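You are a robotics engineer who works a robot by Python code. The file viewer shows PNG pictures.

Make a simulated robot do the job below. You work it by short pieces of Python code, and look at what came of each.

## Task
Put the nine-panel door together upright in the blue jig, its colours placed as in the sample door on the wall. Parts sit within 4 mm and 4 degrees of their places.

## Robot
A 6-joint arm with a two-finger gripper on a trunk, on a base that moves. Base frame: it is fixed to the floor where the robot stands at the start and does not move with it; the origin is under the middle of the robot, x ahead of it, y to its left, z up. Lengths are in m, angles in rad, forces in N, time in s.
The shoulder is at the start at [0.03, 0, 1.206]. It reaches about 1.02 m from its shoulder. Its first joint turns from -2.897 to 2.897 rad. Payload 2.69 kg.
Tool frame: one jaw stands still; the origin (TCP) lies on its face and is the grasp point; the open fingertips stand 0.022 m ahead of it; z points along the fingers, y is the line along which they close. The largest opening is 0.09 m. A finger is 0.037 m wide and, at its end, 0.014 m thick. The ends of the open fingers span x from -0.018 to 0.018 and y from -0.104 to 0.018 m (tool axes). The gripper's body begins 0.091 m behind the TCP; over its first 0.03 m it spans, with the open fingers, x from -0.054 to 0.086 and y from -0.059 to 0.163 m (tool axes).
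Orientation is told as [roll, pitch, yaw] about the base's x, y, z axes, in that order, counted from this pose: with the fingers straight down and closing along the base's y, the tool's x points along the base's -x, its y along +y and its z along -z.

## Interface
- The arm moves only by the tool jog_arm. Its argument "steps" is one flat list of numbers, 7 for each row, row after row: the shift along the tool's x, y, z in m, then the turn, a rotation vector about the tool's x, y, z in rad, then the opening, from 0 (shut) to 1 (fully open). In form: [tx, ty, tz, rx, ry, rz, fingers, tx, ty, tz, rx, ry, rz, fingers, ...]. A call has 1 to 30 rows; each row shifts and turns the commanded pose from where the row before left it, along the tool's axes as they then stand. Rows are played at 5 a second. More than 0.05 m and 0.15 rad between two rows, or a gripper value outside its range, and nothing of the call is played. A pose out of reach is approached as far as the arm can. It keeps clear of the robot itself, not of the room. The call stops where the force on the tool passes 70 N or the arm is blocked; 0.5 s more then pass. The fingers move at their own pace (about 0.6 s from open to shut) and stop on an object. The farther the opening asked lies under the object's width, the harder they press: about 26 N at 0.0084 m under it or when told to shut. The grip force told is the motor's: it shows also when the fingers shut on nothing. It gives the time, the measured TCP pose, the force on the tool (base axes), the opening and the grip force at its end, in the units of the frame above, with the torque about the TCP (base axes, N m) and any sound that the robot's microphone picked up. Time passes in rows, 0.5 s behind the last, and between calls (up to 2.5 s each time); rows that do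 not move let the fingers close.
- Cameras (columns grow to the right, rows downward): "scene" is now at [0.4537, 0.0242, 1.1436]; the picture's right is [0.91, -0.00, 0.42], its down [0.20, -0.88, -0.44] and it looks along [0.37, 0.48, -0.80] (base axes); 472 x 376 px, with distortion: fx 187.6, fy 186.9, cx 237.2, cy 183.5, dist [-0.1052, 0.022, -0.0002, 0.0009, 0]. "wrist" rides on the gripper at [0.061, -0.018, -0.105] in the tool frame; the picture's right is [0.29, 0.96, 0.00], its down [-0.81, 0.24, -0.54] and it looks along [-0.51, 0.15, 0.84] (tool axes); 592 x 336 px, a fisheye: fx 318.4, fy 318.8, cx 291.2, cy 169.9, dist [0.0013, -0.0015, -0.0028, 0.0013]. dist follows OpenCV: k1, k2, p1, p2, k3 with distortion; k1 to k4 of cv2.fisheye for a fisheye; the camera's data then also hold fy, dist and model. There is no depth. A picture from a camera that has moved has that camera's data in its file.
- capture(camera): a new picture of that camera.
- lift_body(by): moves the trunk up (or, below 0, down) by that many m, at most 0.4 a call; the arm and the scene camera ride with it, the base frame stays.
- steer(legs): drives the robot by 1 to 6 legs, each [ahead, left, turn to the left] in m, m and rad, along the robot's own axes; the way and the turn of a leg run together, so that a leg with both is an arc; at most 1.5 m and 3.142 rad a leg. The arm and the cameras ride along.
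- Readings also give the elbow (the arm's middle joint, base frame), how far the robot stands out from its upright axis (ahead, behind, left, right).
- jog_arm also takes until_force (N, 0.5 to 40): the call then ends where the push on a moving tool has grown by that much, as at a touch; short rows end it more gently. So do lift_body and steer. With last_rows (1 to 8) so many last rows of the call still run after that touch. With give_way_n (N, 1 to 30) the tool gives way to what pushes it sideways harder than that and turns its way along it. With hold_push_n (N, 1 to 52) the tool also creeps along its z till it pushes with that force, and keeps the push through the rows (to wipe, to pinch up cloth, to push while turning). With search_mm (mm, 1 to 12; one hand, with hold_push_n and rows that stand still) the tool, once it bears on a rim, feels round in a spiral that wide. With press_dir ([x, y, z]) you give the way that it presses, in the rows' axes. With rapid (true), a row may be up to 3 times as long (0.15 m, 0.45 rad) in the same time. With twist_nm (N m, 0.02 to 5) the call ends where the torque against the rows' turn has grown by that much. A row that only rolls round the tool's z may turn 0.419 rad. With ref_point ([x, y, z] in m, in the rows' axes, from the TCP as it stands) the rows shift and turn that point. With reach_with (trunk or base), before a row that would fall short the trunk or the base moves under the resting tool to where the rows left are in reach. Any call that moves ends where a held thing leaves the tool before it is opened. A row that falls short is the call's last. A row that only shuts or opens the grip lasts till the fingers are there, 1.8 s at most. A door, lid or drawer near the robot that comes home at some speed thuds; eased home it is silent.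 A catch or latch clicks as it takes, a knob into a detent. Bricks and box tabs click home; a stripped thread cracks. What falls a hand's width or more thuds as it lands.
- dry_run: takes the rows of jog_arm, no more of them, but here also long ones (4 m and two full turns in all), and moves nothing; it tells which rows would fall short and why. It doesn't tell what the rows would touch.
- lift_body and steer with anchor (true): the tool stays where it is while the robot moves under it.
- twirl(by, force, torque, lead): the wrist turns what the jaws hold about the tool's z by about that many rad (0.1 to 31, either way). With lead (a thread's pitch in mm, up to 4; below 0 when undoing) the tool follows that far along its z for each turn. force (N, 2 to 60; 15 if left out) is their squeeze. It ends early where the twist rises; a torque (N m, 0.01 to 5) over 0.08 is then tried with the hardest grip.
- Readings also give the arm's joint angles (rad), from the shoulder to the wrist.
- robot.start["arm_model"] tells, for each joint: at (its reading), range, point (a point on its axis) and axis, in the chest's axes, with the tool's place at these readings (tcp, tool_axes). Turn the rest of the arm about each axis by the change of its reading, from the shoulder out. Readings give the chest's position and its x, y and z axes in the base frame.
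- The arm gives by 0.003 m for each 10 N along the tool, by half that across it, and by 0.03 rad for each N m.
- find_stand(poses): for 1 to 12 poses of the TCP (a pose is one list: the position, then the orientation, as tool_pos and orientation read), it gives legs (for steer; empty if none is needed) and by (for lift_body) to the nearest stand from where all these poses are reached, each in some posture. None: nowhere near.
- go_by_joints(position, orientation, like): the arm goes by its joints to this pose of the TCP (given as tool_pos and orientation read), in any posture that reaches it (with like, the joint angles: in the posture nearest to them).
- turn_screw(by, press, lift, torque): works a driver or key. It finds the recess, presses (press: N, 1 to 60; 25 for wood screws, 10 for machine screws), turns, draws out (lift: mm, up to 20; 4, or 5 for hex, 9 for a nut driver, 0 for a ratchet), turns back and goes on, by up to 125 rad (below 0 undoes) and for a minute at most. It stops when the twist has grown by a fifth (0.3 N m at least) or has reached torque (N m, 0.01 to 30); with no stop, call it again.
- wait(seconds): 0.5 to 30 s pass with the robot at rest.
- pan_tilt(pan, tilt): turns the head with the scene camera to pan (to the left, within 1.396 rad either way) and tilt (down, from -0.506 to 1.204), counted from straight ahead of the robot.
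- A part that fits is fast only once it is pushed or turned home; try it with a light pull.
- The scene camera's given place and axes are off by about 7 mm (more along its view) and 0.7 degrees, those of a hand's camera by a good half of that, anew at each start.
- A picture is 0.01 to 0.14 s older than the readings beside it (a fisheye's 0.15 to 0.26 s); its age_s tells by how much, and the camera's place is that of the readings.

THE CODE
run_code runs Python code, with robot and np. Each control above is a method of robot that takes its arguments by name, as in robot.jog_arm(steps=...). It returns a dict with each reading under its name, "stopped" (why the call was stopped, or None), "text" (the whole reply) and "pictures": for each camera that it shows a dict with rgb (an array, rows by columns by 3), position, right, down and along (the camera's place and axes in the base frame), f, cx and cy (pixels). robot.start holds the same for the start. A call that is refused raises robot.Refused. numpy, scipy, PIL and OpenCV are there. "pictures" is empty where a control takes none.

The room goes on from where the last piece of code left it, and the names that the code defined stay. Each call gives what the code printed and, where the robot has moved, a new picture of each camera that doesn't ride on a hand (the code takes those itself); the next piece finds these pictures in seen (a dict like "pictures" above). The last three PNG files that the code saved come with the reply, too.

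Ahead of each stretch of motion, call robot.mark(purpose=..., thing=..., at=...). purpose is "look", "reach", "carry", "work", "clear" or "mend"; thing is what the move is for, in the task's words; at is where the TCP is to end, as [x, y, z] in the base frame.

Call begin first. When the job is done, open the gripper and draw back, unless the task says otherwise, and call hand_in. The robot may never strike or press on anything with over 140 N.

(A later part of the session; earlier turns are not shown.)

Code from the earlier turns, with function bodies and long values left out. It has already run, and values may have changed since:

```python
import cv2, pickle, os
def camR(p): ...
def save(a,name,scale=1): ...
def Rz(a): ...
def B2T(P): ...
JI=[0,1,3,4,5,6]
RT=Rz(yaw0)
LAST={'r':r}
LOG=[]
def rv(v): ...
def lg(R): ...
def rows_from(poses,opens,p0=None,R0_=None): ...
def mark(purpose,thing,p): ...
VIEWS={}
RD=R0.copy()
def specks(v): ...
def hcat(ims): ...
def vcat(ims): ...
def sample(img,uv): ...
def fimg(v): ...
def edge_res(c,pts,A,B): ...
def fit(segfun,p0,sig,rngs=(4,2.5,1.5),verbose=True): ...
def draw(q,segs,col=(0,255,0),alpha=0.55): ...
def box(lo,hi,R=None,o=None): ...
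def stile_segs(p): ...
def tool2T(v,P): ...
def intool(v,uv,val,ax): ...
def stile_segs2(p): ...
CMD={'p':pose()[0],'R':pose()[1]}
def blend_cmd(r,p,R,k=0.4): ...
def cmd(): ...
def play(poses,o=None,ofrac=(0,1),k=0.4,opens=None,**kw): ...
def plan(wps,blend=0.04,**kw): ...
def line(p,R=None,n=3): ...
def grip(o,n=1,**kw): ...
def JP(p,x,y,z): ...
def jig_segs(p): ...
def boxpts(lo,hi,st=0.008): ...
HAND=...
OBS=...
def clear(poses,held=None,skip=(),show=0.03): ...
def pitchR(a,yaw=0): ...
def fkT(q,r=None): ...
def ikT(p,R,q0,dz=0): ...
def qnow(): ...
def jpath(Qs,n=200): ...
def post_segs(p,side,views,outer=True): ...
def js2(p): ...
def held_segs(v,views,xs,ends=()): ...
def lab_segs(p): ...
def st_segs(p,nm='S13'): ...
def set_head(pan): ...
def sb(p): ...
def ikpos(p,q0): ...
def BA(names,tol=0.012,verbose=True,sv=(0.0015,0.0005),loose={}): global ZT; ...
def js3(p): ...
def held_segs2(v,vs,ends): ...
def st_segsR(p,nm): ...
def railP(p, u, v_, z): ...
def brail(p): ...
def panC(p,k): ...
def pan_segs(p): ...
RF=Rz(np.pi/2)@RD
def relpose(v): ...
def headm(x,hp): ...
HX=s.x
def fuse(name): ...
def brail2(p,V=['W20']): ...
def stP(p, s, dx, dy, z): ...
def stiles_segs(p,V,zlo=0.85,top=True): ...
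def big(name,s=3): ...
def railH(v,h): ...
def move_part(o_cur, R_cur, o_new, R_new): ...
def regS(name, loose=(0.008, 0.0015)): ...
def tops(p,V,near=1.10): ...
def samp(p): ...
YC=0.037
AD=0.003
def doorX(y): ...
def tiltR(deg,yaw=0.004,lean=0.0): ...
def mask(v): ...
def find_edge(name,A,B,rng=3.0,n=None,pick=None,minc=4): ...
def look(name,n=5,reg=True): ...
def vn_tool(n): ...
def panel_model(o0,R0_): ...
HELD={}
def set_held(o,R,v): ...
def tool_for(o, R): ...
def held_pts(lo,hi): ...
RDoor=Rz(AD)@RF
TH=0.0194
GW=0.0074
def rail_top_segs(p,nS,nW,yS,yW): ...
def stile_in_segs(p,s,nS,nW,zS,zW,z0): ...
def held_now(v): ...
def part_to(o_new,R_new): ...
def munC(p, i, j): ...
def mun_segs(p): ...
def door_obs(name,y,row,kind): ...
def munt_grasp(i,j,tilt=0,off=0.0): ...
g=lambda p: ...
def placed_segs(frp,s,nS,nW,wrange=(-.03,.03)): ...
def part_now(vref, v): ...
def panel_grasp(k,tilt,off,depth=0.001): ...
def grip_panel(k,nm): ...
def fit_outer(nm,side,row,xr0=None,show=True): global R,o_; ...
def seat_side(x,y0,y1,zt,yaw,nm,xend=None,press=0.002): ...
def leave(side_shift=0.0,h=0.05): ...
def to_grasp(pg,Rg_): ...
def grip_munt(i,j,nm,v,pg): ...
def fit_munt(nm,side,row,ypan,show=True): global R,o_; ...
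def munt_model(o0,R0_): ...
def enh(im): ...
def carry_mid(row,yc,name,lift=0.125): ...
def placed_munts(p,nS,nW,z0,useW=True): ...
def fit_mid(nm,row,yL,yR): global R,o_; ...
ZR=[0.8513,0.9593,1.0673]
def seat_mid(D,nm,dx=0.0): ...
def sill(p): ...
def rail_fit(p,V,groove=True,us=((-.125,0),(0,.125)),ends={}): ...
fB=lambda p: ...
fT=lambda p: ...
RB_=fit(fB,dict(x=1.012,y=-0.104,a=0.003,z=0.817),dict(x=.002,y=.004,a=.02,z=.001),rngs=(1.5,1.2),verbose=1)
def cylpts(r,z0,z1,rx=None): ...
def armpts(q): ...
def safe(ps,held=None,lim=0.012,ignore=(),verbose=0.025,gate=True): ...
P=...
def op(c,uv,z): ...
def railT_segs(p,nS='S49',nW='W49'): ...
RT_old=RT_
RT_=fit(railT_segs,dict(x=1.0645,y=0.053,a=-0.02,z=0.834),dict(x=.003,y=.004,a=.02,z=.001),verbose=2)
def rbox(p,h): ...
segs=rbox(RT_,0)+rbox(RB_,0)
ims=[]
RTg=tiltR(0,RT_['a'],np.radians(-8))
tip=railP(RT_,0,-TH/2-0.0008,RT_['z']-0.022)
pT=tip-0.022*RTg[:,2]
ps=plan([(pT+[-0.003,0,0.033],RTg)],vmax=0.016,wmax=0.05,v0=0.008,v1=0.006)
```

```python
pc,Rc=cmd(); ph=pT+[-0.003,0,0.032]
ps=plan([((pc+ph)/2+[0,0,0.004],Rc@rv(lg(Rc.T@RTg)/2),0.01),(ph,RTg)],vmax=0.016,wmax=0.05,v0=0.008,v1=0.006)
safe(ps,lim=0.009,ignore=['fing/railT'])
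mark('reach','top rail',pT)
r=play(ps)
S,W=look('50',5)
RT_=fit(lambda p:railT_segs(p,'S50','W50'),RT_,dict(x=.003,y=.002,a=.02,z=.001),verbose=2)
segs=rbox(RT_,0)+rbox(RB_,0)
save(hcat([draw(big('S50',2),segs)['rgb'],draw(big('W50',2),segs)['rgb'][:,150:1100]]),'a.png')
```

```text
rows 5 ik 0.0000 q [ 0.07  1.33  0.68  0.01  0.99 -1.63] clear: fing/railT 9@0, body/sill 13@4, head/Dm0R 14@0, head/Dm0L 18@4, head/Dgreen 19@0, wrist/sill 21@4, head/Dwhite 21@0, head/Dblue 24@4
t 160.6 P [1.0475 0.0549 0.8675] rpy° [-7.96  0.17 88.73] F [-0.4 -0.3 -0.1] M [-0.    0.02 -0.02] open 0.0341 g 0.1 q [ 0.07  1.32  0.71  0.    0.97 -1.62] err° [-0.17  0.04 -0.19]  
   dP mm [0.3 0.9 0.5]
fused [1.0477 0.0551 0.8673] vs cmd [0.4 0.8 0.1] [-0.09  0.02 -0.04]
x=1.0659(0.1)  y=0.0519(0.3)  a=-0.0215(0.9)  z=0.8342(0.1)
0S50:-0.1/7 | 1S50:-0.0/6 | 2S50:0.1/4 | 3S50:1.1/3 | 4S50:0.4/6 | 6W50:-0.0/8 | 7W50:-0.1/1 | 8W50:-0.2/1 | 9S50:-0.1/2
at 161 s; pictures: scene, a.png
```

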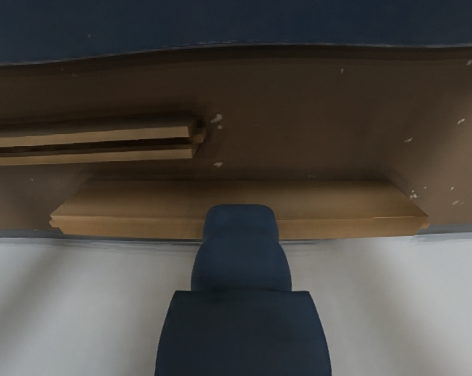

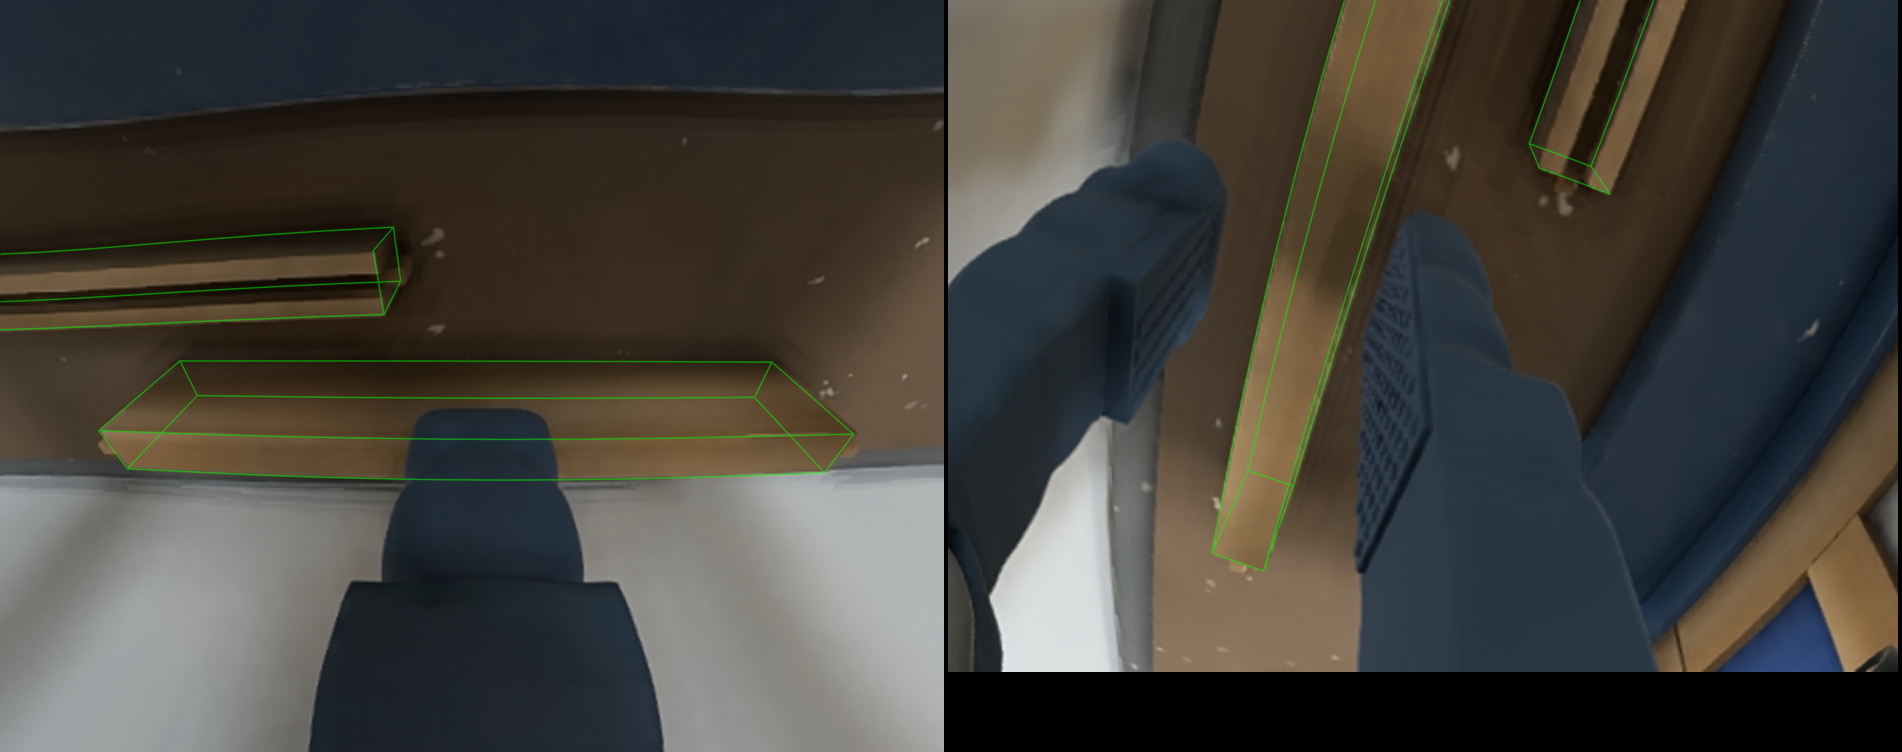

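```python
RTg=tiltR(0,RT_['a'],np.radians(-8)); tip=railP(RT_,0.001,-TH/2-0.0006,RT_['z']-0.023); pT=tip-0.022*RTg[:,2]; print(pT)
ps=plan([(pT+[-0.003,0,0.010],RTg,0.005),(pT,RTg)],vmax=0.012,v0=0.008,v1=0.004)
safe(ps,lim=0.009,ignore=['fing/railT'])
r=play(ps)
r=play([cmd()]*3,opens=[0.30,0.22,0.0],k=0)
S,W=look('51',5)
save(hcat([big('S51',2)['rgb'],big('W51',2)['rgb'][:,150:1100]]),'a.png')
```

```text
[1.0526 0.0532 0.833 ]
rows 4 ik 0.0000 q [ 0.08  1.43  0.56  0.01  1.   -1.63] clear: fing/railT 0@1, fing/railB 14@2, body/sill 14@0, head/Dm0R 15@1, head/Dm0L 17@1, fing/table 20@3, wrist/sill 20@3, head/Dwhite 22@1, arm/sill 24@3, head/Dblue 24@1
t 161.9 P [1.0539 0.0537 0.8321] rpy° [-7.96  0.06 88.73] F [-0.1 -0.1 -0.2] M [ 0.    0.01 -0.01] open 0.0341 g 0.1 q [ 0.07  1.42  0.59  0.    0.99 -1.62] err° [-0.06  0.04 -0.04]  
   dP mm [ 1.3  0.5 -0.9]
t 163.4 P [1.0532 0.0545 0.8329] rpy° [-7.85  0.06 88.73] F [-0.9  0.4  3.9] M [-0.09  0.04 -0.02] open 0.0195 g 26.3 q [ 0.07  1.42  0.58  0.01  1.   -1.62] err° [-0.03  0.14 -0.03]  ['mean force: [-0.07, 0.22, 0.87]']
   dP mm [0.1 1.1 0.3]
fused [1.0535 0.0548 0.8328] vs cmd [0.4 1.4 0.2] [-0.05  0.11  0.03]
at 163 s; pictures: scene, a.png
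```

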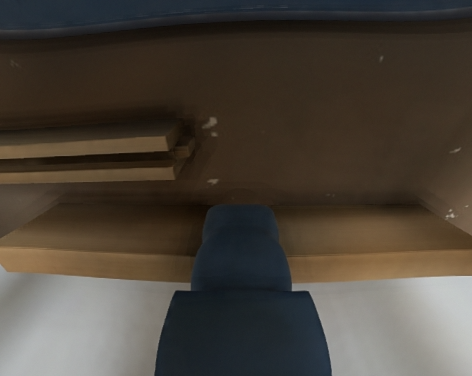

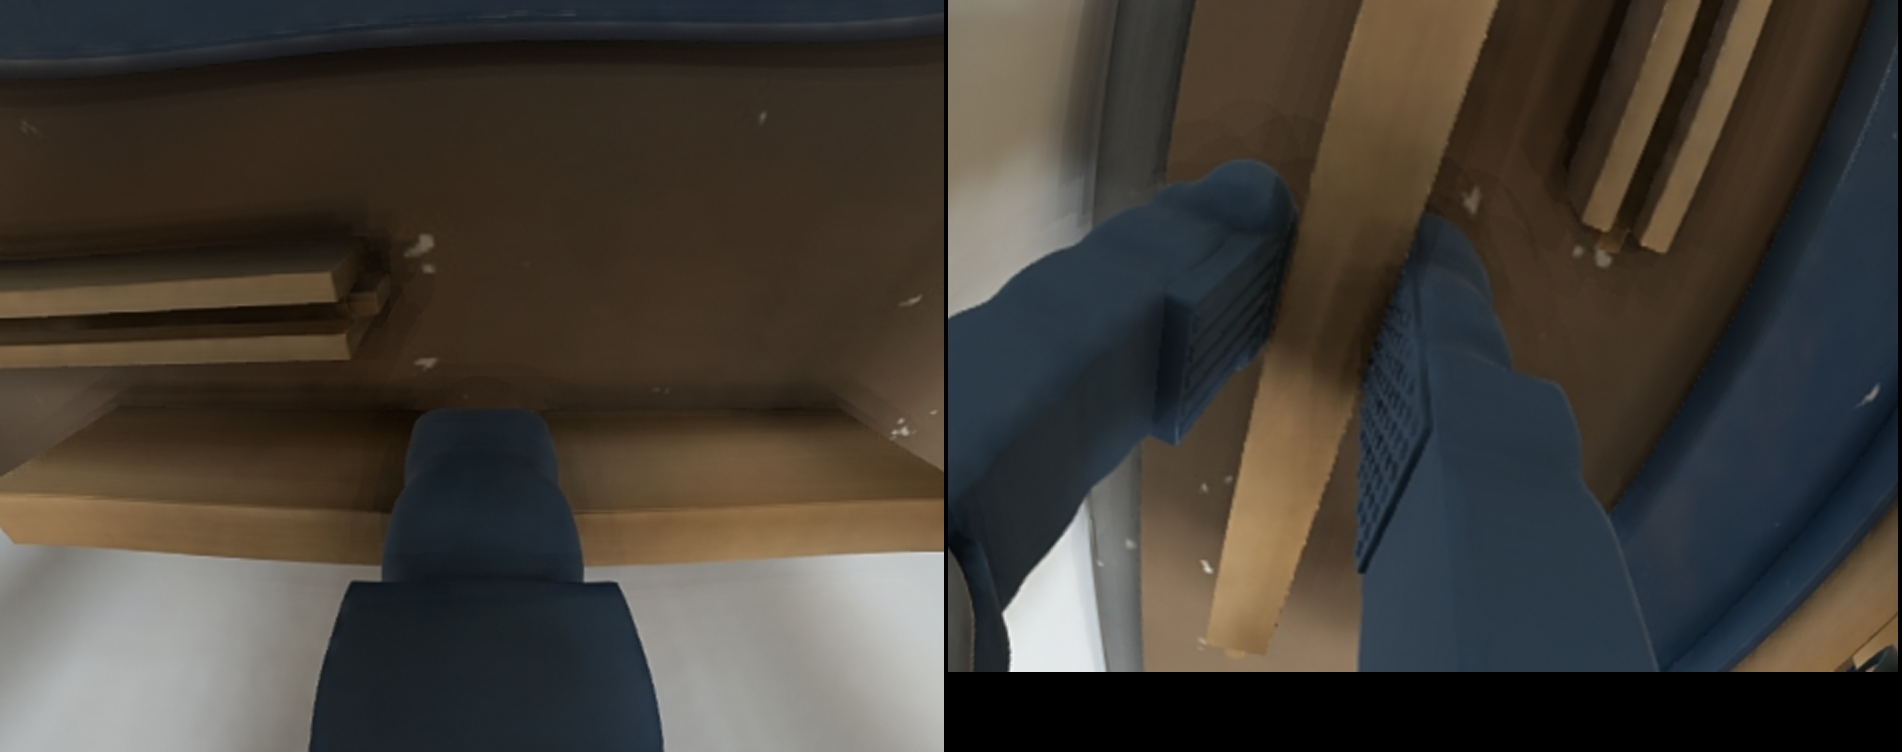

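```python
v=VIEWS['S51']
def railT_held(v,nS,nW):
    fr,_=railH(v,0.045)
    def f(p):
        o1,R1=fr(p); P=lambda x,y,z:o1+R1@np.array([x,y,z]); L=.13; T=TH; hh=.045; o=[]
        for a,b in ((-.11,-.03),(.03,.11)): o+=[(P(a,0,hh),P(b,0,hh),[nS]),(P(a,0,0),P(b,0,0),[nS]),(P(a,-T,0),P(b,-T,0),[nS])]
        for s in(-1,1): o.append((P(s*L,0,.003),P(s*L,0,hh-.003),[nS]))
        for a,b in ((-L+.004,-.04),(.025,.05)): o+=[(P(a,y,0),P(b,y,0),[nW]) for y in (0,-T)]
        o.append((P(-L,-.001,0),P(-L,-.005,0),[nW])); o.append((P(-L,-T+.005,0),P(-L,-T+.001,0),[nW]))
        return o
    return fr,f
frT,fT_=railT_held(v,'S51','W51')
qT=fit(fT_,dict(x=0.002,y=0.001,z=-0.001,rx=0.08,ry=0,rz=0),dict(x=.003,y=.002,z=.003,rx=.08,ry=.02,rz=.01),verbose=2)
save(hcat([draw(big('S51',2),fT_(qT))['rgb'],draw(big('W51',2),fT_(qT))['rgb'][:,150:1100]]),'a.png')
o1,R1=frT(qT); o1=o1+R1@[0,-TH/2,0]; set_held(o1,R1,v); print(o1,np.degrees(lg(R1@RF.T)),HELD)
```

```text
x=0.0015(0.3)  y=0.0007(0.0)  z=-0.0005(0.1)  rx=0.0025(3.3)  ry=0.0016(1.1)  rz=0.0016(0.7)
0S51:-0.2/3 | 1S51:0.3/12 | 2S51:-0.3/11 | 4S51:-0.1/12 | 5S51:0.3/12 | 6S51:0.2/5 | 7S51:0.1/5 | 8W51:0.4/9 | 9W51:-0.3/9 | 10W51:0.5/7 | 11W51:-0.5/7 | 12W51:0.6/1 | 13W51:0.4/1
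[1.0623 0.0532 0.8346] [-0.248  -8.0237 -1.3093] {'o': array([ 0.0015, -0.009 , -0.0006]), 'R': array([[ 1.    , -0.0016,  0.0016],
       [ 0.0016,  1.    , -0.0025],
       [-0.0016,  0.0025,  1.    ]])}
at 163 s; pictures: a.png
```

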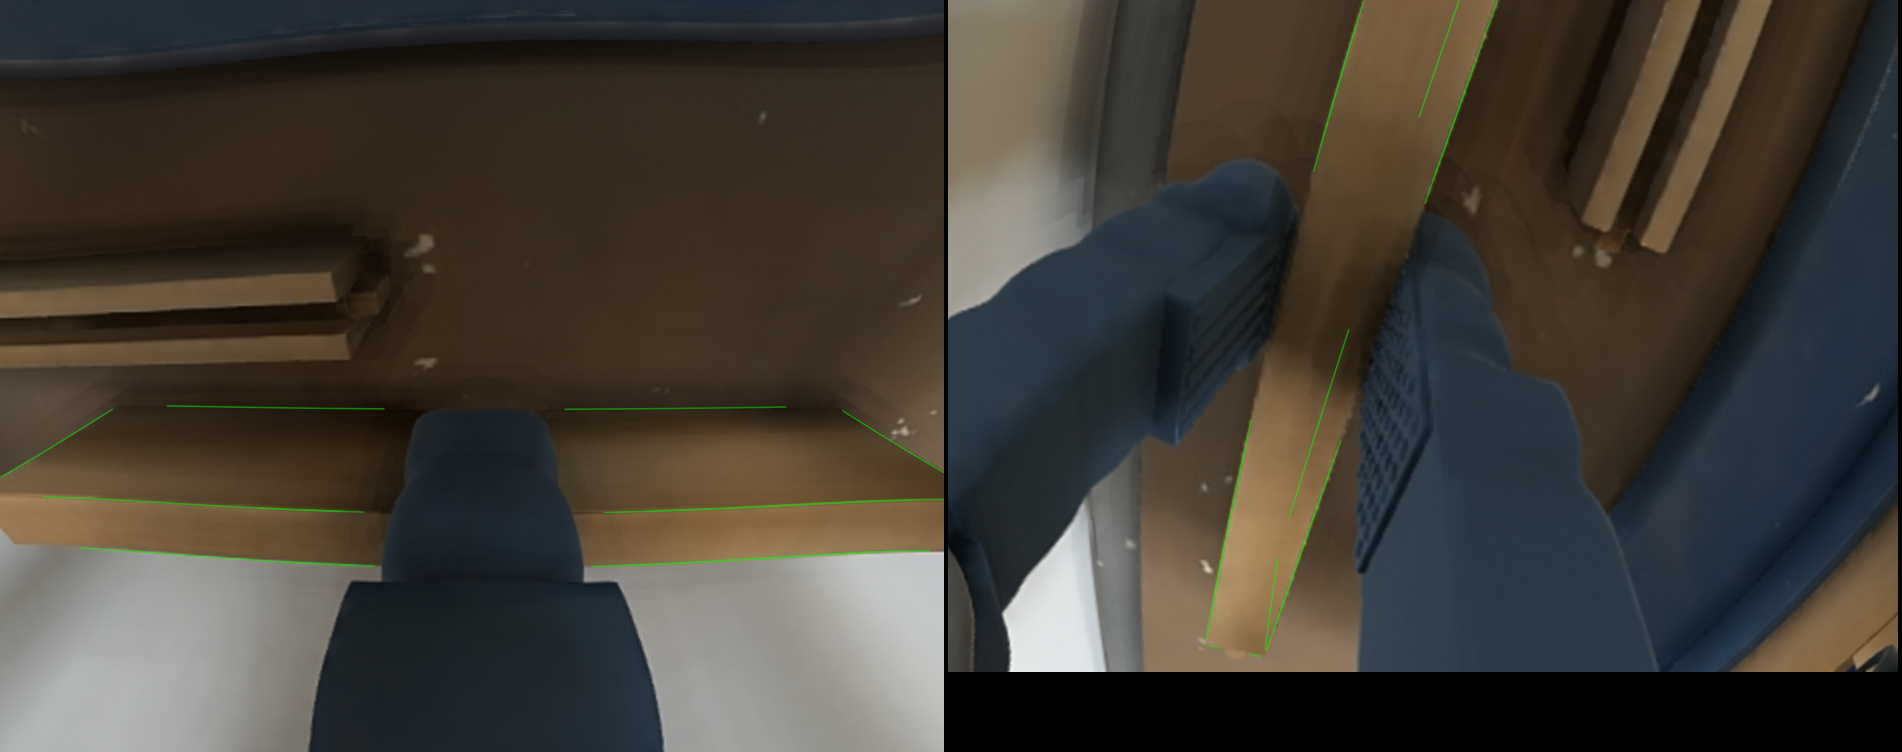

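```python
top_box=([-0.137,-TH/2,0],[0.137,TH/2,0.045])
OBS.pop('railT',None)
OBS['rackstrip']=([0.722,-0.118,0.789],[0.756,0.19,0.803])
pc,Rc=cmd()
stage=np.array([0.784,0.037,0.834])
sp,sR=tool_for(stage,RDoor)
Rm=tiltR(0,-0.008,np.radians(-5))
wps=[(pc-0.055*Rc[:,2],Rc,0.02),(np.array([1.005,0.042,0.985]),Rm,0.04),(np.array([0.965,0.038,1.275]),sR,0.055),(np.array([0.79,0.038,1.275]),sR,0.06),(sp+[0,0,0.10],sR,0.03),(sp+[0,0,0.014],sR)]
ps=plan(wps,v0=0.008,acc=0.012)
Q=safe(ps,held_pts(*top_box),gate=False,verbose=0.035)
print(robot.dry_run(steps=rows_from(ps[:30],[0]*len(ps[:30]),*cmd()))['text'])
```

```text
rows 25 ik 0.0000 q [ 0.14  0.85  1.86  0.    0.44 -1.72] clear: held/table 4@0, body/sill 11@1, held/jigbase 14@24, fing/railB 16@0, head/Dm0R 17@0, held/rackstrip 18@24, head/Dm0L 19@0, wrist/sill 20@0, head/teal 21@24, fing/rackstrip 23@24, arm/sill 24@0, head/Dwhite 24@0, fing/sill 24@3, fing/table 24@0, head/Dblue 25@2, head/pink 26@24, head/black 28@24, held/railB 29@0, head/Dgreen 30@2, held/black 33@22, held/pink 34@22
every row is in reach
at 163 s; pictures: scene
```

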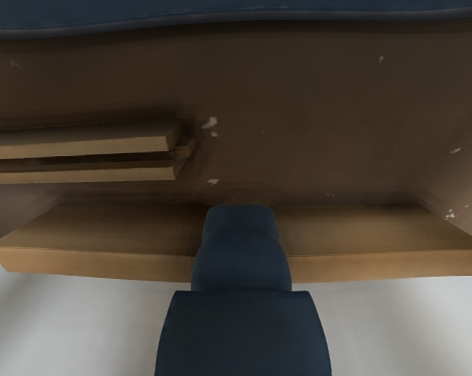

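```python
wps[0]=(pc-0.055*Rc[:,2],tiltR(0,-0.02,np.radians(-9.5)),0.02)
ps=plan(wps,v0=0.008,acc=0.012)
Q=safe(ps,held_pts(*top_box),lim=0.012,ignore=['held/table'])
mark('carry','top rail',sp)
r=play(ps)
S,W=look('52',5)
regS('S52',(0.001,0.0005))
frT,fT_=railT_held(S,'S52','W52')
qT=fit(fT_,qT,dict(x=.003,y=.002,z=.003,rx=.05,ry=.02,rz=.01),verbose=2)
o_,R=frT(qT); o_=o_+R@[0,-TH/2,0]; print(o_,np.degrees(lg(R@RF.T)))
save(hcat([draw(big('S52',2),fT_(qT))['rgb'],draw(big('W52',2),fT_(qT))['rgb'][:,150:1100]]),'a.png')
```

```text
rows 25 ik 0.0000 q [ 0.14  0.85  1.86  0.    0.44 -1.72] clear: held/table 4@0, body/sill 14@1, held/jigbase 14@24, head/Dm0R 15@1, fing/railB 16@0, head/Dm0L 17@2, held/rackstrip 18@24, wrist/sill 20@0, head/teal 21@24, head/Dwhite 21@2, fing/rackstrip 23@24, head/Dblue 23@2, fing/table 24@0, arm/sill 24@0, fing/sill 25@3
t 168.8 P [0.7739 0.0398 0.8489] rpy° [ 0.    0.   90.67] F [ 0.4 -0.3 -2. ] M [0.01 0.01 0.02] open 0.0195 g 25.5 q [ 0.14  0.84  1.87  0.    0.43 -1.72] err° [-0.09 -0.15  0.41]  
   dP mm [-1.1  1.4  1.4]
fused [0.7738 0.0393 0.848 ] vs cmd [-0.8  0.3  0. ] [-0.04 -0.06  0.18]
reg S52 3 [-0.6  0.8 -0.1] [ 0.8 -2.  -0.1]
x=0.0018(0.3)  y=0.0007(0.0)  z=-0.0002(0.1)  rx=0.0058(2.6)  ry=0.0003(1.0)  rz=0.0023(0.7)
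0S52:0.0/11 | 1S52:0.0/12 | 2S52:0.1/11 | 3S52:-0.3/10 | 4S52:-0.1/12 | 5S52:0.4/12 | 6S52:0.0/5 | 7S52:0.0/6 | 8W52:0.3/9 | 9W52:-0.1/9 | 10W52:0.5/7 | 11W52:-0.5/7 | 12W52:0.2/1 | 13W52:-0.1/1
[0.7828 0.0376 0.8483] [ 0.0007 -0.3045  0.4826]
at 169 s; pictures: scene, a.png
```

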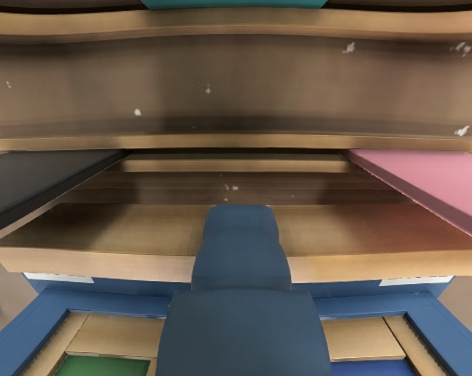

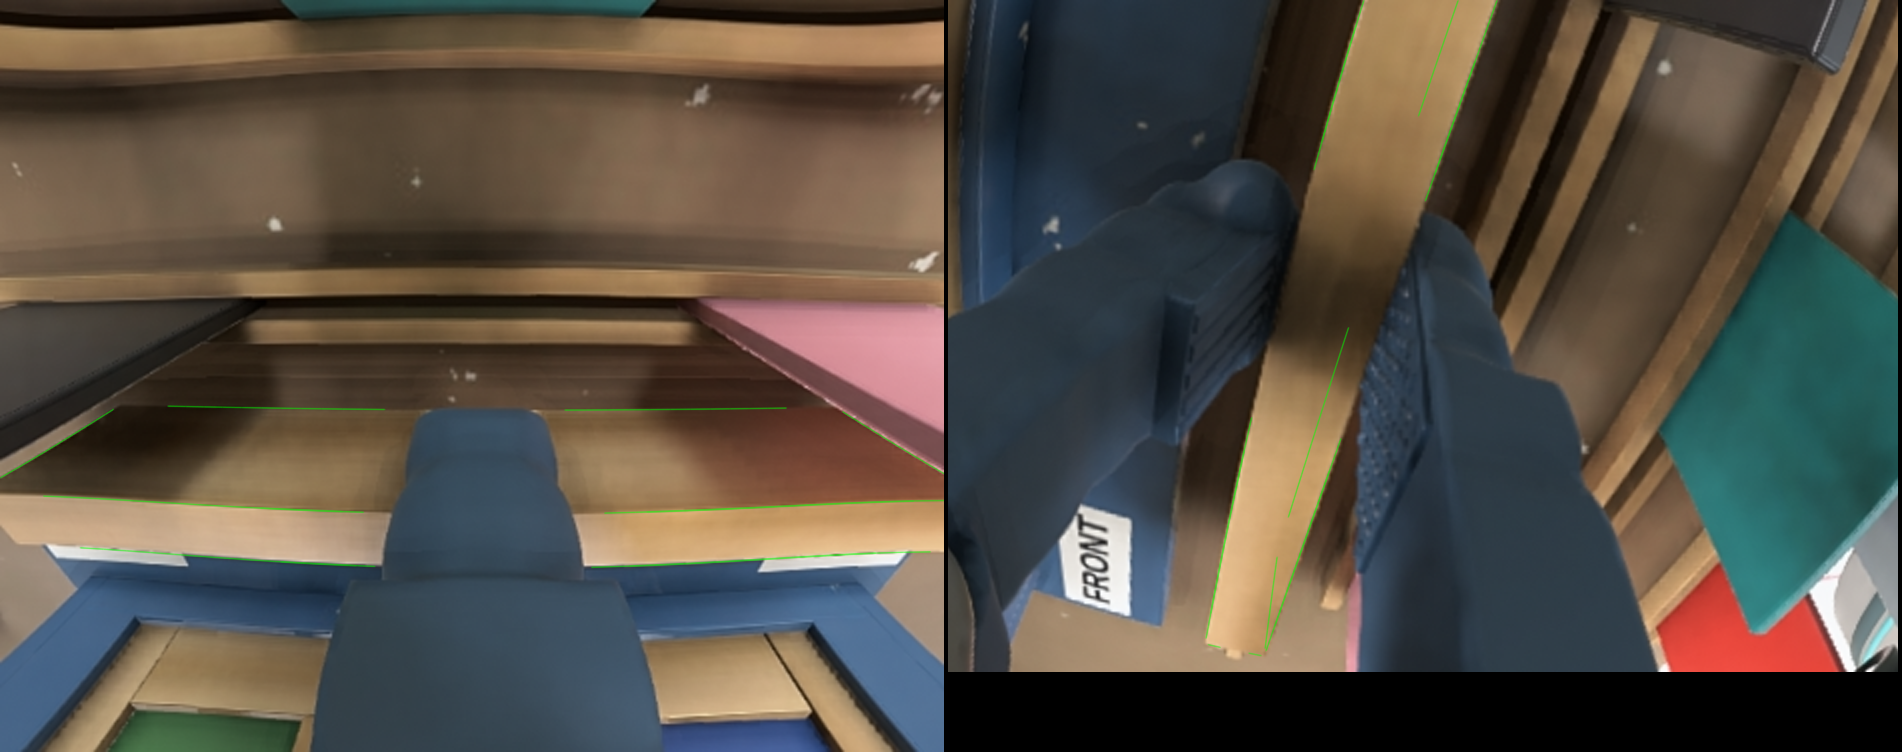

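```python
p1,R1=part_to([0.784,0.037,0.8325],RDoor)
r=play(line(p1,R1,n=4),until_force=3)
S,W=look('53',3)
print(part_now(VIEWS['S52'],S)[0])
```

```text
t 170.4 P [0.7761 0.0384 0.8344] rpy° [ 0.17 -0.06 90.04] F [-0.5  0.2 -1.1] M [0.03 0.05 0.  ] open 0.0195 g 25.9 q [ 0.14  0.87  1.86  0.    0.41 -1.71] err° [ 0.   -0.22 -0.07] stopped in row 4: the force on the tool changed by as much as was asked; the commanded pose now lies on the row's line, as far along as the tool got ["stopped in row 4: the force on the tool changed by as much as was asked; the commanded pose now lies on the row's line, as far along as the tool got"]
   dP mm [ 0.4 -0.1  2.1]
fused [0.7757 0.0385 0.8338] vs cmd [-0.5  0.2 -0.6] [ 0.01  0.01 -0.02]
[0.7847 0.0367 0.8341]
at 170 s; pictures: scene
```

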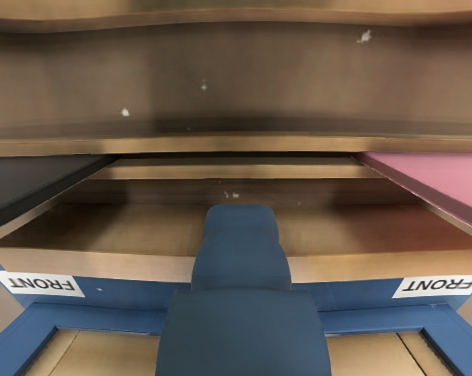

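```python
RB0=Rz(-np.pi/2)@RD
def tiltB(deg,yaw=0.005,lean=0.0): return Rz(yaw)@rv([np.radians(deg),0,0])@rv([0,lean,0])@RB0
OBS['railT']=([0.7745,-0.101,0.79],[0.795,0.174,0.8345])
def clr(p,R,q0,held=None,skip=(),dz=0):
    q,e=ikT(p,R,q0,dz); out={}
    parts=dict(HAND)
    if held is not None: parts['held']=held
    for k,P in list(parts.items())+[('arm',None)]:
        Wp=p+P@R.T if P is not None else armpts(q)+[0,0,dz]; rr=0.05 if P is None else 0
        for o,(lo,hi) in OBS.items():
            if (o=='chest' and P is None) or '%s/%s'%(k,o) in skip: continue
            out['%s/%s'%(k,o)]=np.linalg.norm(np.maximum(0,np.maximum(np.array(lo)-Wp,Wp-np.array(hi))),axis=1).min()-rr
    return q,e,sorted(out.items(),key=lambda t:t[1])
q0=qnow().copy(); q0[6]+=np.pi; q0[1]=1.3; q0[3]=0.8
P=HAND['body']; print([ (z,P[np.isclose(P[:,2],z)][:,0].max().round(3)) for z in np.unique(P[:,2].round(4))])
for u in (0,0.015):
  for td in (-6,-10,-13):
    for ld in (-5,-8,-11):
        Rg=tiltB(td,RB_['a'],np.radians(ld)); tip=railP(RB_,u,TH/2+0.002,0.802); p=tip-0.022*Rg[:,2]
        q,e,c=clr(p,Rg,q0,skip=('fing/railB','fing/table'))
        print(u,td,ld,p.round(3),'e %.4f'%e,q[JI].round(2),', '.join('%s %.0f'%(k,v*1e3) for k,v in c[:5]))
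    Rt=tiltB(td,AD,0); p=np.array([doorX(YC)+TH/2,YC+u,ZR[1]-0.015])-0.022*Rt[:,2]
    q,e,c=clr(p,Rt,q0,skip=['fing/'+k for k in OBS if k[0]=='D']); print('   thread',', '.join('%s %.0f'%(k,v*1e3) for k,v in c[:4]))
```

```text
Traceback (most recent call last):
  File "code107", line 15, in <module>
    P=HAND['body']; print([ (z,P[np.isclose(P[:,2],z)][:,0].max().round(3)) for z in np.unique(P[:,2].round(4))])
                               ~~~~~~~~~~~~~~~~~~~~~~~~~~~~~~~~^^
ValueError: zero-size array to reduction operation maximum which has no identity
at 170 s; pictures: none, as the robot has not moved
```

```python
P=HAND['body']; print([(round(z,3),P[abs(P[:,2]-z)<1e-6][:,0].max().round(3)) for z in np.unique(P[:,2])])
for u in (0,0.015):
  for td in (-6,-10,-13):
    for ld in (-5,-8,-11):
        Rg=tiltB(td,RB_['a'],np.radians(ld)); tip=railP(RB_,u,TH/2+0.002,0.802); p=tip-0.022*Rg[:,2]
        q,e,c=clr(p,Rg,q0,skip=('fing/railB','fing/table'))
        print(u,td,ld,p.round(3),'e %.4f'%e,q[JI].round(2),', '.join('%s %.0f'%(k,v*1e3) for k,v in c[:5]))
    Rt=tiltB(td,AD,0); p=np.array([doorX(YC)+TH/2,YC+u,ZR[1]-0.015])-0.022*Rt[:,2]
    q,e,c=clr(p,Rt,q0,skip=['fing/'+k for k in OBS if k[0]=='D']); print('   thread',', '.join('%s %.0f'%(k,v*1e3) for k,v in c[:4]))
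```

```text
[(np.float64(-0.168), np.float64(0.059)), (np.float64(-0.16), np.float64(0.059)), (np.float64(-0.153), np.float64(0.059)), (np.float64(-0.145), np.float64(0.059)), (np.float64(-0.137), np.float64(0.059)), (np.float64(-0.135), np.float64(0.086)), (np.float64(-0.13), np.float64(0.059)), (np.float64(-0.129), np.float64(0.086)), (np.float64(-0.123), np.float64(0.086)), (np.float64(-0.122), np.float64(0.059)), (np.float64(-0.117), np.float64(0.086)), (np.float64(-0.114), np.float64(0.059)), (np.float64(-0.112), np.float64(0.086)), (np.float64(-0.106), np.float64(0.059)), (np.float64(-0.106), np.float64(0.086)), (np.float64(-0.1), np.float64(0.086)), (np.float64(-0.099), np.float64(0.059)), (np.float64(-0.094), np.float64(0.086)), (np.float64(-0.091), np.float64(0.059)), (np.float64(-0.088), np.float64(0.086))]
0 -6 -5 [ 1.022 -0.101  0.824] e 0.0000 [ 0.25  1.47  0.51 -0.09  1.05  1.36] arm/stileR -8, head/sill 14, head/wall 16, wrist/sill 40, arm/sill 42
0 -6 -8 [ 1.021 -0.101  0.824] e 0.0000 [ 0.25  1.4   0.67 -0.08  0.91  1.35] arm/stileR -11, head/sill 9, head/wall 22, wrist/stileR 37, body/postR 39
0 -6 -11 [ 1.019 -0.101  0.823] e 0.0000 [ 0.26  1.34  0.79 -0.07  0.79  1.34] arm/stileR -14, head/sill 5, wrist/stileR 24, head/wall 29, body/stileR 30
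   thread body/stileL 30, wrist/stileL 43, arm/stileL 55, head/stileL 66
0 -10 -5 [ 1.022 -0.099  0.824] e 0.0000 [ 0.22  1.45  0.56 -0.18  1.01  1.42] arm/stileR 8, head/sill 12, head/wall 16, wrist/sill 40, arm/sill 42
0 -10 -8 [ 1.021 -0.099  0.823] e 0.0000 [ 0.23  1.38  0.71 -0.18  0.88  1.43] arm/stileR 5, head/sill 7, head/wall 22, fing/postR 41, wrist/stileR 41
0 -10 -11 [ 1.019 -0.099  0.823] e 0.0000 [ 0.23  1.33  0.83 -0.18  0.76  1.43] arm/stileR 1, head/sill 3, wrist/stileR 28, head/wall 29, body/stileR 32
   thread body/stileL 20, wrist/stileL 25, arm/stileL 37, head/stileL 55
0 -13 -5 [ 1.022 -0.098  0.823] e 0.0000 [ 0.21  1.44  0.6  -0.24  0.99  1.47] head/sill 12, head/wall 16, arm/stileR 19, wrist/sill 40, arm/sill 42
0 -13 -8 [ 1.021 -0.098  0.823] e 0.0000 [ 0.21  1.37  0.74 -0.25  0.86  1.49] head/sill 7, arm/stileR 16, head/wall 22, fing/jigbase 42, fing/postR 42
0 -13 -11 [ 1.019 -0.098  0.823] e 0.0000 [ 0.22  1.33  0.85 -0.26  0.74  1.5 ] head/sill 3, arm/stileR 13, head/wall 29, wrist/stileR 34, body/stileR 35
   thread wrist/stileL 10, body/stileL 12, arm/stileL 23, head/stileL 48
0.015 -6 -5 [ 1.022 -0.086  0.824] e 0.0000 [ 0.23  1.45  0.56 -0.09  1.03  1.38] arm/stileR 5, head/sill 14, head/wall 16, wrist/sill 40, arm/sill 42
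0.015 -6 -8 [ 1.021 -0.086  0.824] e 0.0000 [ 0.23  1.38  0.71 -0.09  0.89  1.38] arm/stileR 2, head/sill 9, head/wall 22, wrist/stileR 40, body/stileR 42
0.015 -6 -11 [ 1.019 -0.086  0.823] e 0.0000 [ 0.24  1.33  0.83 -0.08  0.77  1.37] arm/stileR -1, head/sill 5, wrist/stileR 27, head/wall 29, body/stileR 33
   thread body/stileL 15, wrist/stileL 28, arm/stileL 40, head/stileL 55
0.015 -10 -5 [ 1.022 -0.084  0.824] e 0.0000 [ 0.2   1.43  0.61 -0.18  0.99  1.45] head/sill 12, head/wall 16, arm/stileR 21, wrist/sill 40, arm/sill 42
0.015 -10 -8 [ 1.021 -0.084  0.823] e 0.0000 [ 0.21  1.37  0.75 -0.18  0.86  1.45] head/sill 7, arm/stileR 18, head/wall 22, fing/jigbase 43, fing/postR 46
0.015 -10 -11 [ 1.019 -0.084  0.823] e 0.0000 [ 0.21  1.32  0.86 -0.18  0.75  1.46] head/sill 3, arm/stileR 15, head/wall 29, wrist/stileR 35, body/stileR 37
   thread body/stileL 5, wrist/stileL 11, arm/stileL 22, head/stileL 46
0.015 -13 -5 [ 1.022 -0.083  0.823] e 0.0000 [ 0.19  1.42  0.63 -0.25  0.97  1.5 ] head/sill 12, head/wall 16, arm/stileR 32, wrist/sill 40, arm/sill 42
0.015 -13 -8 [ 1.021 -0.083  0.823] e 0.0000 [ 0.19  1.36  0.77 -0.26  0.85  1.52] head/sill 7, head/wall 22, arm/stileR 29, fing/jigbase 42, fing/postR 48
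0.015 -13 -11 [ 1.019 -0.083  0.823] e 0.0000 [ 0.2   1.32  0.87 -0.27  0.73  1.53] head/sill 3, arm/stileR 27, head/wall 29, fing/jigbase 38, body/Dm0R 40
   thread body/stileL 0, wrist/stileL 0, arm/stileL 8, head/stileL 41
at 170 s; pictures: none, as the robot has not moved
```

```python
P=HAND['fing']; print([(float(round(z,3)),float(P[abs(P[:,2]-z)<1e-6][:,1].min().round(3)),float(P[abs(P[:,2]-z)<1e-6][:,1].max().round(3))) for z in np.unique(P[:,2])])
print([headm(HX,[0,t])[0].round(4) for t in (-0.5,0,0.45,0.9)])
# refit B from the close views
def railB_segs(p):
    P=lambda u,v_:railP(p,u,v_,p['z']); t=TH/2; g=GW/2; o=[]
    for s in (-t,-g,g,t):
        o.append((P(0.01,s),P(.125,s),['S49','S50','S51'])); o.append((P(.085,s),P(.125,s),['W49','W50','W51']))
        o.append((P(-.125,s),P(0,s),['S23','S24']))
    for a,b in ((g+.001,t-.001),(-g-.001,-t+.001)): o.append((P(.13,a),P(.13,b),['S49','S50','S51','W49','W50','W51']))
    return o
RB2=fit(railB_segs,RB_,dict(x=.002,y=.002,a=.01,z=.001),verbose=1); print(RB_)
pc,Rc=cmd(); a=RB2['a']; D2R=np.radians
tB=-12.0; lB=-4.0
RBg=tiltB(tB,a,D2R(lB)); tipB=railP(RB2,0.0,TH/2+0.0008,0.8015); pB=tipB-0.022*RBg[:,2]; print('pB',pB)
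Rmid=Rc@rv([0,0,np.pi/2])
wB1=[(pc+[-0.003,0,0.010],Rc,0.004),(pc+[-0.004,0,0.05],Rc,0.02),(np.array([0.772,0.038,0.94]),Rmid,0.04),(np.array([0.785,0.038,0.99]),tiltB(0,a,0),0.04),
     (np.array([0.962,0.05,1.0]),tiltB(0,a,D2R(-10)),0.04),(np.array([0.9817,0.062,0.90]),tiltB(0,a,D2R(-10)),0.02),(np.array([0.993,0.066,0.835]),tiltB(0,a,D2R(-9)))]
ps1=plan(wB1,v0=0.008,acc=0.008,v1=0.006)
safe(ps1,gate=False,verbose=0.03)
sv=dict(CMD); CMD['p'],CMD['R']=ps1[-1]
wB2=[(np.array([1.0,0.066,0.8275]),tiltB(0,a,D2R(-5)),0.006),(np.array([pB[0]+0.005,0.064,0.8275]),tiltB(0,a,D2R(lB)),0.008),(np.array([pB[0]+0.005,0.0,0.827]),tiltB(-3,a,D2R(lB)),0.02),(pB+[0.004,0.01,0.002],RBg,0.008),(pB,RBg)]
ps2=plan(wB2,vmax=0.018,v0=0.006,v1=0.004,acc=0.006)
safe(ps2,gate=False,verbose=0.03)
CMD.update(sv)
```

```text
[(-0.091, -0.059, 0.024), (-0.085, 0.0, 0.024), (-0.084, -0.059, 0.0), (-0.08, 0.0, 0.024), (-0.076, -0.059, 0.0), (-0.074, 0.0, 0.024), (-0.069, -0.059, 0.0), (-0.069, 0.0, 0.024), (-0.063, 0.0, 0.024), (-0.062, -0.059, 0.0), (-0.058, 0.0, 0.024), (-0.055, -0.059, 0.0), (-0.052, 0.0, 0.024), (-0.047, -0.059, 0.0), (-0.047, 0.0, 0.024), (-0.041, 0.0, 0.024), (-0.04, -0.059, 0.0), (-0.036, 0.0, 0.024), (-0.03, 0.0, 0.024), (-0.024, 0.0, 0.017), (-0.018, 0.0, 0.017), (-0.013, 0.0, 0.017), (-0.007, 0.0, 0.017), (-0.001, 0.0, 0.017), (0.005, 0.0, 0.017), (0.01, 0.0, 0.017), (0.016, 0.0, 0.017), (0.022, 0.0, 0.017)]
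[array([ 0.    ,  0.1588, -0.0888]), array([ 0.    ,  0.1149, -0.0649]), array([ 0.    ,  0.0698, -0.0639]), array([ 0.    ,  0.0288, -0.0826])]
x=1.0120(0.1)  y=-0.1028(0.1)  a=0.0037(0.9)  z=0.8167(0.1)
{'x': np.float64(1.0119629929019793), 'y': np.float64(-0.10312998722318172), 'a': np.float64(0.005013878152731114), 'z': np.float64(0.8169313491134658)}
pB [ 1.0209 -0.0982  0.823 ]
rows 35 ik 0.0000 q [0.06 1.19 1.09 0.02 0.7  1.49] clear: fing/railT 0@0, head/teal 12@0, head/sill 12@34, fing/rackstrip 13@0, fing/railB 15@34, fing/Dm0L 16@31, body/Dm0L 18@32, head/pink 20@0, fing/Dwhite 22@31, head/black 23@0, body/stileL 23@31, body/Dwhite 23@32, fing/table 24@34, fing/Dblue 25@32, fing/jigbase 28@34, body/Dblue 28@32
rows 13 ik 0.0000 q [ 0.21  1.46  0.54 -0.22  1.03  1.45] clear: fing/railB 0@12, head/sill 8@0, fing/table 9@12, head/wall 10@3, arm/stileR 16@12, body/Dm0L 23@0, fing/Dm0L 25@0, body/Dwhite 29@0, fing/jigbase 29@0
at 170 s; pictures: none, as the robot has not moved
```

```python
RB_=RB2; a=RB_['a']
wB1[-1]=(np.array([0.989,0.066,0.832]),tiltB(0,a,D2R(-7)))
wB1[-2]=(np.array([0.9825,0.062,0.90]),tiltB(0,a,D2R(-10.5)),0.02)
ps1=plan(wB1,v0=0.008,acc=0.007,v1=0.005)
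safe(ps1,lim=0.011,ignore=['fing/railT'],verbose=0.03)
mark('clear','top rail',pc+[-0.004,0,0.05])
grip(0.36)
i0=[i for i,(p,_) in enumerate(ps1) if p[2]>pc[2]+0.035][0]
mark('reach','mid rail',pB)
r=play(ps1,o=0.40,ofrac=(0.2,0.5))
S,W=look('54',5)
segs=rbox(RB_,0)
save(hcat([draw(big('S54',2),segs)['rgb'],draw(big('W54',2),segs)['rgb'][:,150:1100]]),'a.png')
```

```text
rows 36 ik 0.0000 q [0.06 1.2  1.07 0.01 0.75 1.5 ] clear: fing/railT 0@0, head/sill 10@35, head/teal 12@0, fing/rackstrip 13@0, fing/railB 15@35, fing/Dm0L 16@32, body/Dm0L 17@33, head/pink 20@0, fing/table 21@35, fing/Dwhite 22@32, body/Dwhite 23@33, fing/jigbase 23@35, head/black 23@0, body/stileL 23@31, fing/Dblue 24@33, body/Dblue 27@33, fing/rail0 29@35
Traceback (most recent call last):
  File "code110", line 5, in <module>
    safe(ps1,lim=0.011,ignore=['fing/railT'],verbose=0.03)
    ~~~~^^^^^^^^^^^^^^^^^^^^^^^^^^^^^^^^^^^^^^^^^^^^^^^^^^
  File "code84", line 34, in safe
    if gate: assert not bad and E.max()<0.002,('unsafe',bad,E.max())
                    ^^^^^^^^^^^^^^^^^^^^^^^^^
AssertionError: ('unsafe', [('head', 'sill')], np.float64(1.4616495640134612e-06))
at 170 s; pictures: none, as the robot has not moved
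```

```python
wB1[-1]=(np.array([0.990,0.067,0.828]),tiltB(0,a,D2R(-9)))
ps1=plan(wB1,v0=0.008,acc=0.007,v1=0.005)
safe(ps1,lim=0.011,ignore=['fing/railT'],verbose=0.03)
mark('clear','top rail',pc+[-0.004,0,0.05])
grip(0.36)
mark('reach','mid rail',pB)
r=play(ps1,o=0.40,ofrac=(0.2,0.5))
S,W=look('54',5)
segs=rbox(RB_,0)
save(hcat([draw(big('S54',2),segs)['rgb'],draw(big('W54',2),segs)['rgb'][:,150:1100]]),'a.png')
```

```text
rows 36 ik 0.0000 q [0.06 1.19 1.11 0.02 0.68 1.49] clear: fing/railT 0@0, head/teal 12@0, fing/rackstrip 13@0, body/Dm0L 15@35, fing/Dm0L 15@33, fing/railB 15@34, head/sill 16@31, fing/table 17@35, head/pink 20@0, body/Dwhite 20@35, fing/Dwhite 21@33, fing/Dblue 23@33, head/black 23@0, body/stileL 23@32, fing/jigbase 24@35, body/Dblue 25@35, fing/rail0 27@35
t 170.9 P [0.7759 0.038  0.8343] rpy° [ 0.23 -0.06 90.04] F [-0.7 -0.5  0.2] M [-0.05  0.    0.  ] open 0.0321 g 0.0 q [ 0.14  0.87  1.86  0.    0.41 -1.71] err° [-0.    0.06  0.  ]  ['mean force: [-0.1, 0.09, -0.6]']
   dP mm [-0.2 -0.3 -0.1]
t 174.9 P [0.7762 0.0386 0.9541] rpy° [  0.11   0.4  -25.29] F [-0.6  0.2 -0.6] M [ 0.   -0.02  0.  ] open 0.0353 g 0.1 q [0.14 0.64 1.88 0.01 0.63 0.3 ] err° [ 0.2   0.2  -0.04]  
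   dP mm [0.6 0.6 0. ]
t 179.1 P [0.9904 0.0685 0.8311] rpy° [  8.37   0.   -89.92] F [-2.7  1.5  7.4] M [ 0.01  0.4  -0.02] open 0.0357 g 1.4 q [0.06 1.19 1.11 0.01 0.7  1.5 ] err° [-0.    0.63 -0.13]  
   dP mm [0.4 1.5 3.1]
fused [0.99   0.0682 0.831 ] vs cmd [-0.1  0.7  1.8] [-0.01  0.36 -0.07]
at 179 s; pictures: scene, a.png
```

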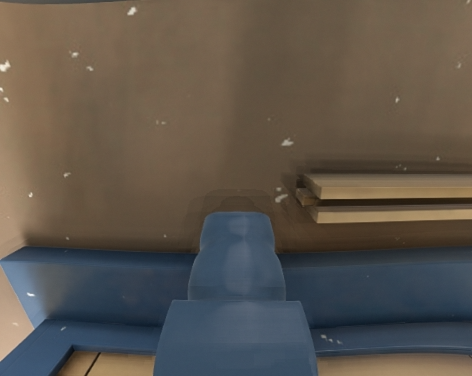

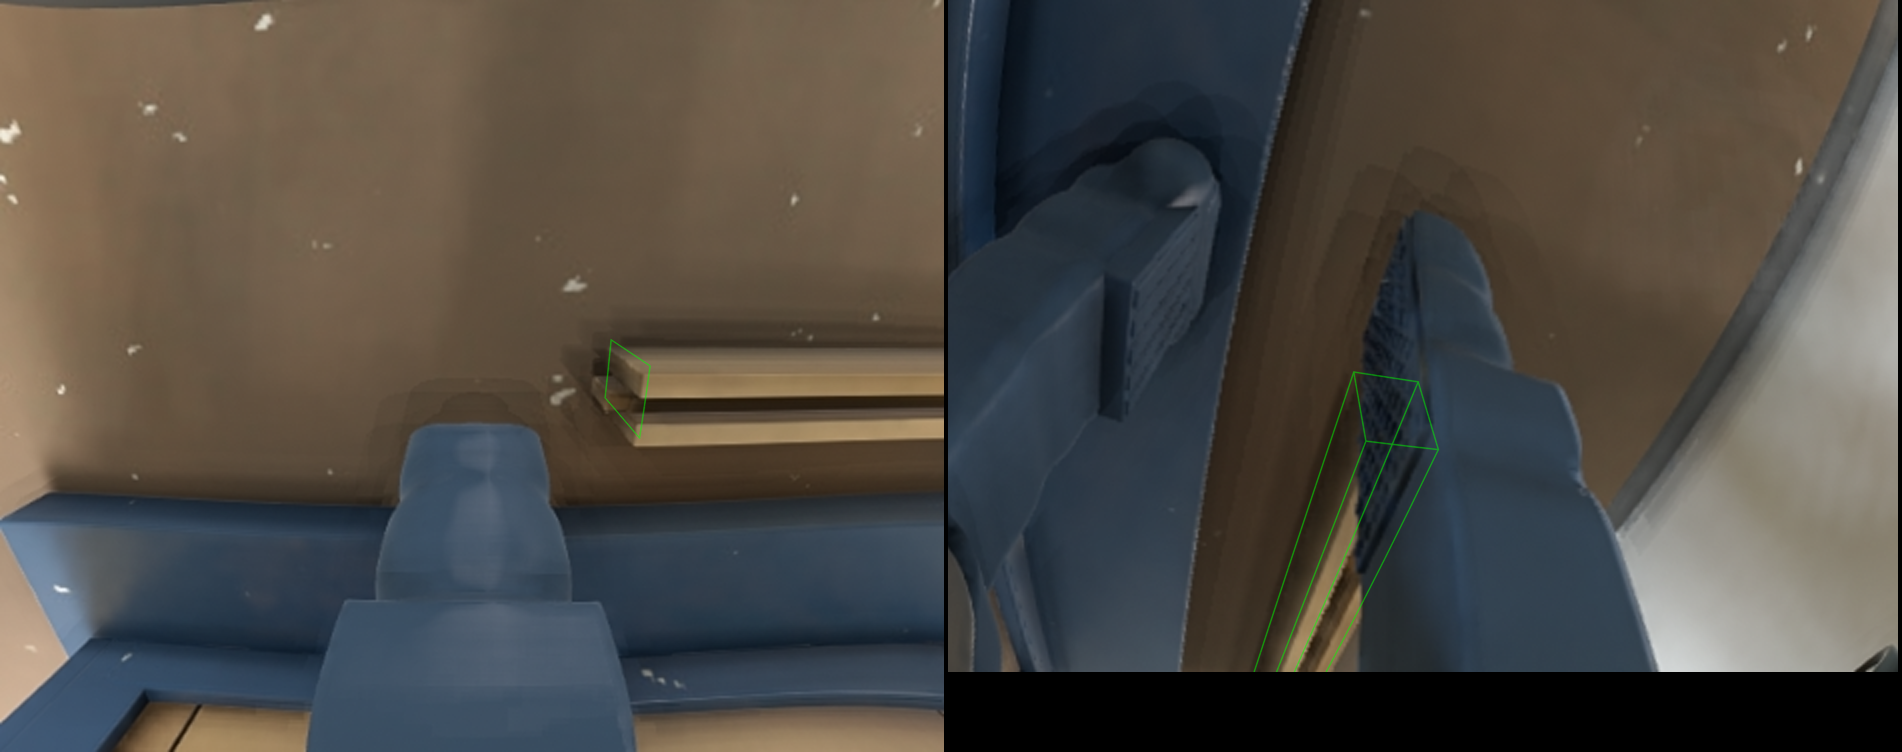

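```python
print(LAST['r']['text'])
print(LOG[-2]['text'])
S0_,S1_=VIEWS['S53'],VIEWS['S54']
for v in (S0_,S1_):
    print(v['head'],(B2T(v['raw']['position'])-v['tp0'])@v['tR0'], (v['tR0'].T@RT.T@camR(v['raw']).T).round(4))
save(vcat([hcat([enh(big('S50',3)['rgb'])[550:1128,400:1050],enh(big('S53',3)['rgb'])[550:1128,400:1050],enh(big('S54',3)['rgb'])[550:1128,400:1050]]),hcat([enh(big('W50',2)['rgb'])[:,150:800],enh(big('W53',2)['rgb'])[:,150:800],enh(big('W54',2)['rgb'])[:,150:800]])]),'a.png')
```

```text
time: 179.1
tool_pos: [0.888, 0.4438, 0.8311]
orientation: [0.146, 0.0, -1.175]
wrist_force: [-3.1, 0.3, 7.4]
wrist_torque: [-0.14, 0.37, -0.02]
opening: 0.0357
grip_force: 1.4
joint angles: [0.061, 1.187, 0.0, 1.107, 0.014, 0.7, 1.499]
elbow: [0.5591, 0.3294, 1.285]
joints allow a turn about the tool's z of: [1.396, -4.363]
trunk travel left (down, up): [-0.24, 0.3]
robot x, y, heading: [0.1618, 0.1879, 0.393]
stands out: [0.859, 0.27, 0.27, 0.27]
chest position: [0.1698, 0.1894, 1.1713]
chest axes: [[0.9229, 0.3851, -0.0034], [-0.3851, 0.9229, 0.0002], [0.0032, 0.0011, 1.0]]
head pan, tilt: [0.0, 0.45]
time: 174.9
tool_pos: [0.7018, 0.3339, 0.9541]
orientation: [0.002, 0.007, -0.047]
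wrist_force: [-0.6, 0.0, -0.6]
wrist_torque: [0.01, -0.02, 0.0]
opening: 0.0353
grip_force: 0.1
joint angles: [0.14, 0.635, 0.0, 1.881, 0.007, 0.627, 0.295]
elbow: [0.4602, 0.2667, 1.4743]
joints allow a turn about the tool's z of: [2.618, -3.316]
trunk travel left (down, up): [-0.24, 0.3]
robot x, y, heading: [0.1618, 0.1879, 0.393]
stands out: [0.634, 0.27, 0.27, 0.27]
chest position: [0.1697, 0.1891, 1.1713]
chest axes: [[0.9228, 0.3851, -0.0032], [-0.3851, 0.9229, 0.0004], [0.0031, 0.0009, 1.0]]
head pan, tilt: [0.0, 0.45]
[0.0, 0.45] [-0.0005  0.0706 -0.0631] [[-1.      0.     -0.0006]
 [ 0.0002 -0.9003 -0.4353]
 [-0.0006 -0.4353  0.9003]]
[0.0, 0.45] [-0.0005  0.0693 -0.0637] [[-1.     -0.0001 -0.0002]
 [ 0.0002 -0.9008 -0.4342]
 [-0.0002 -0.4342  0.9008]]
at 179 s; pictures: a.png
```

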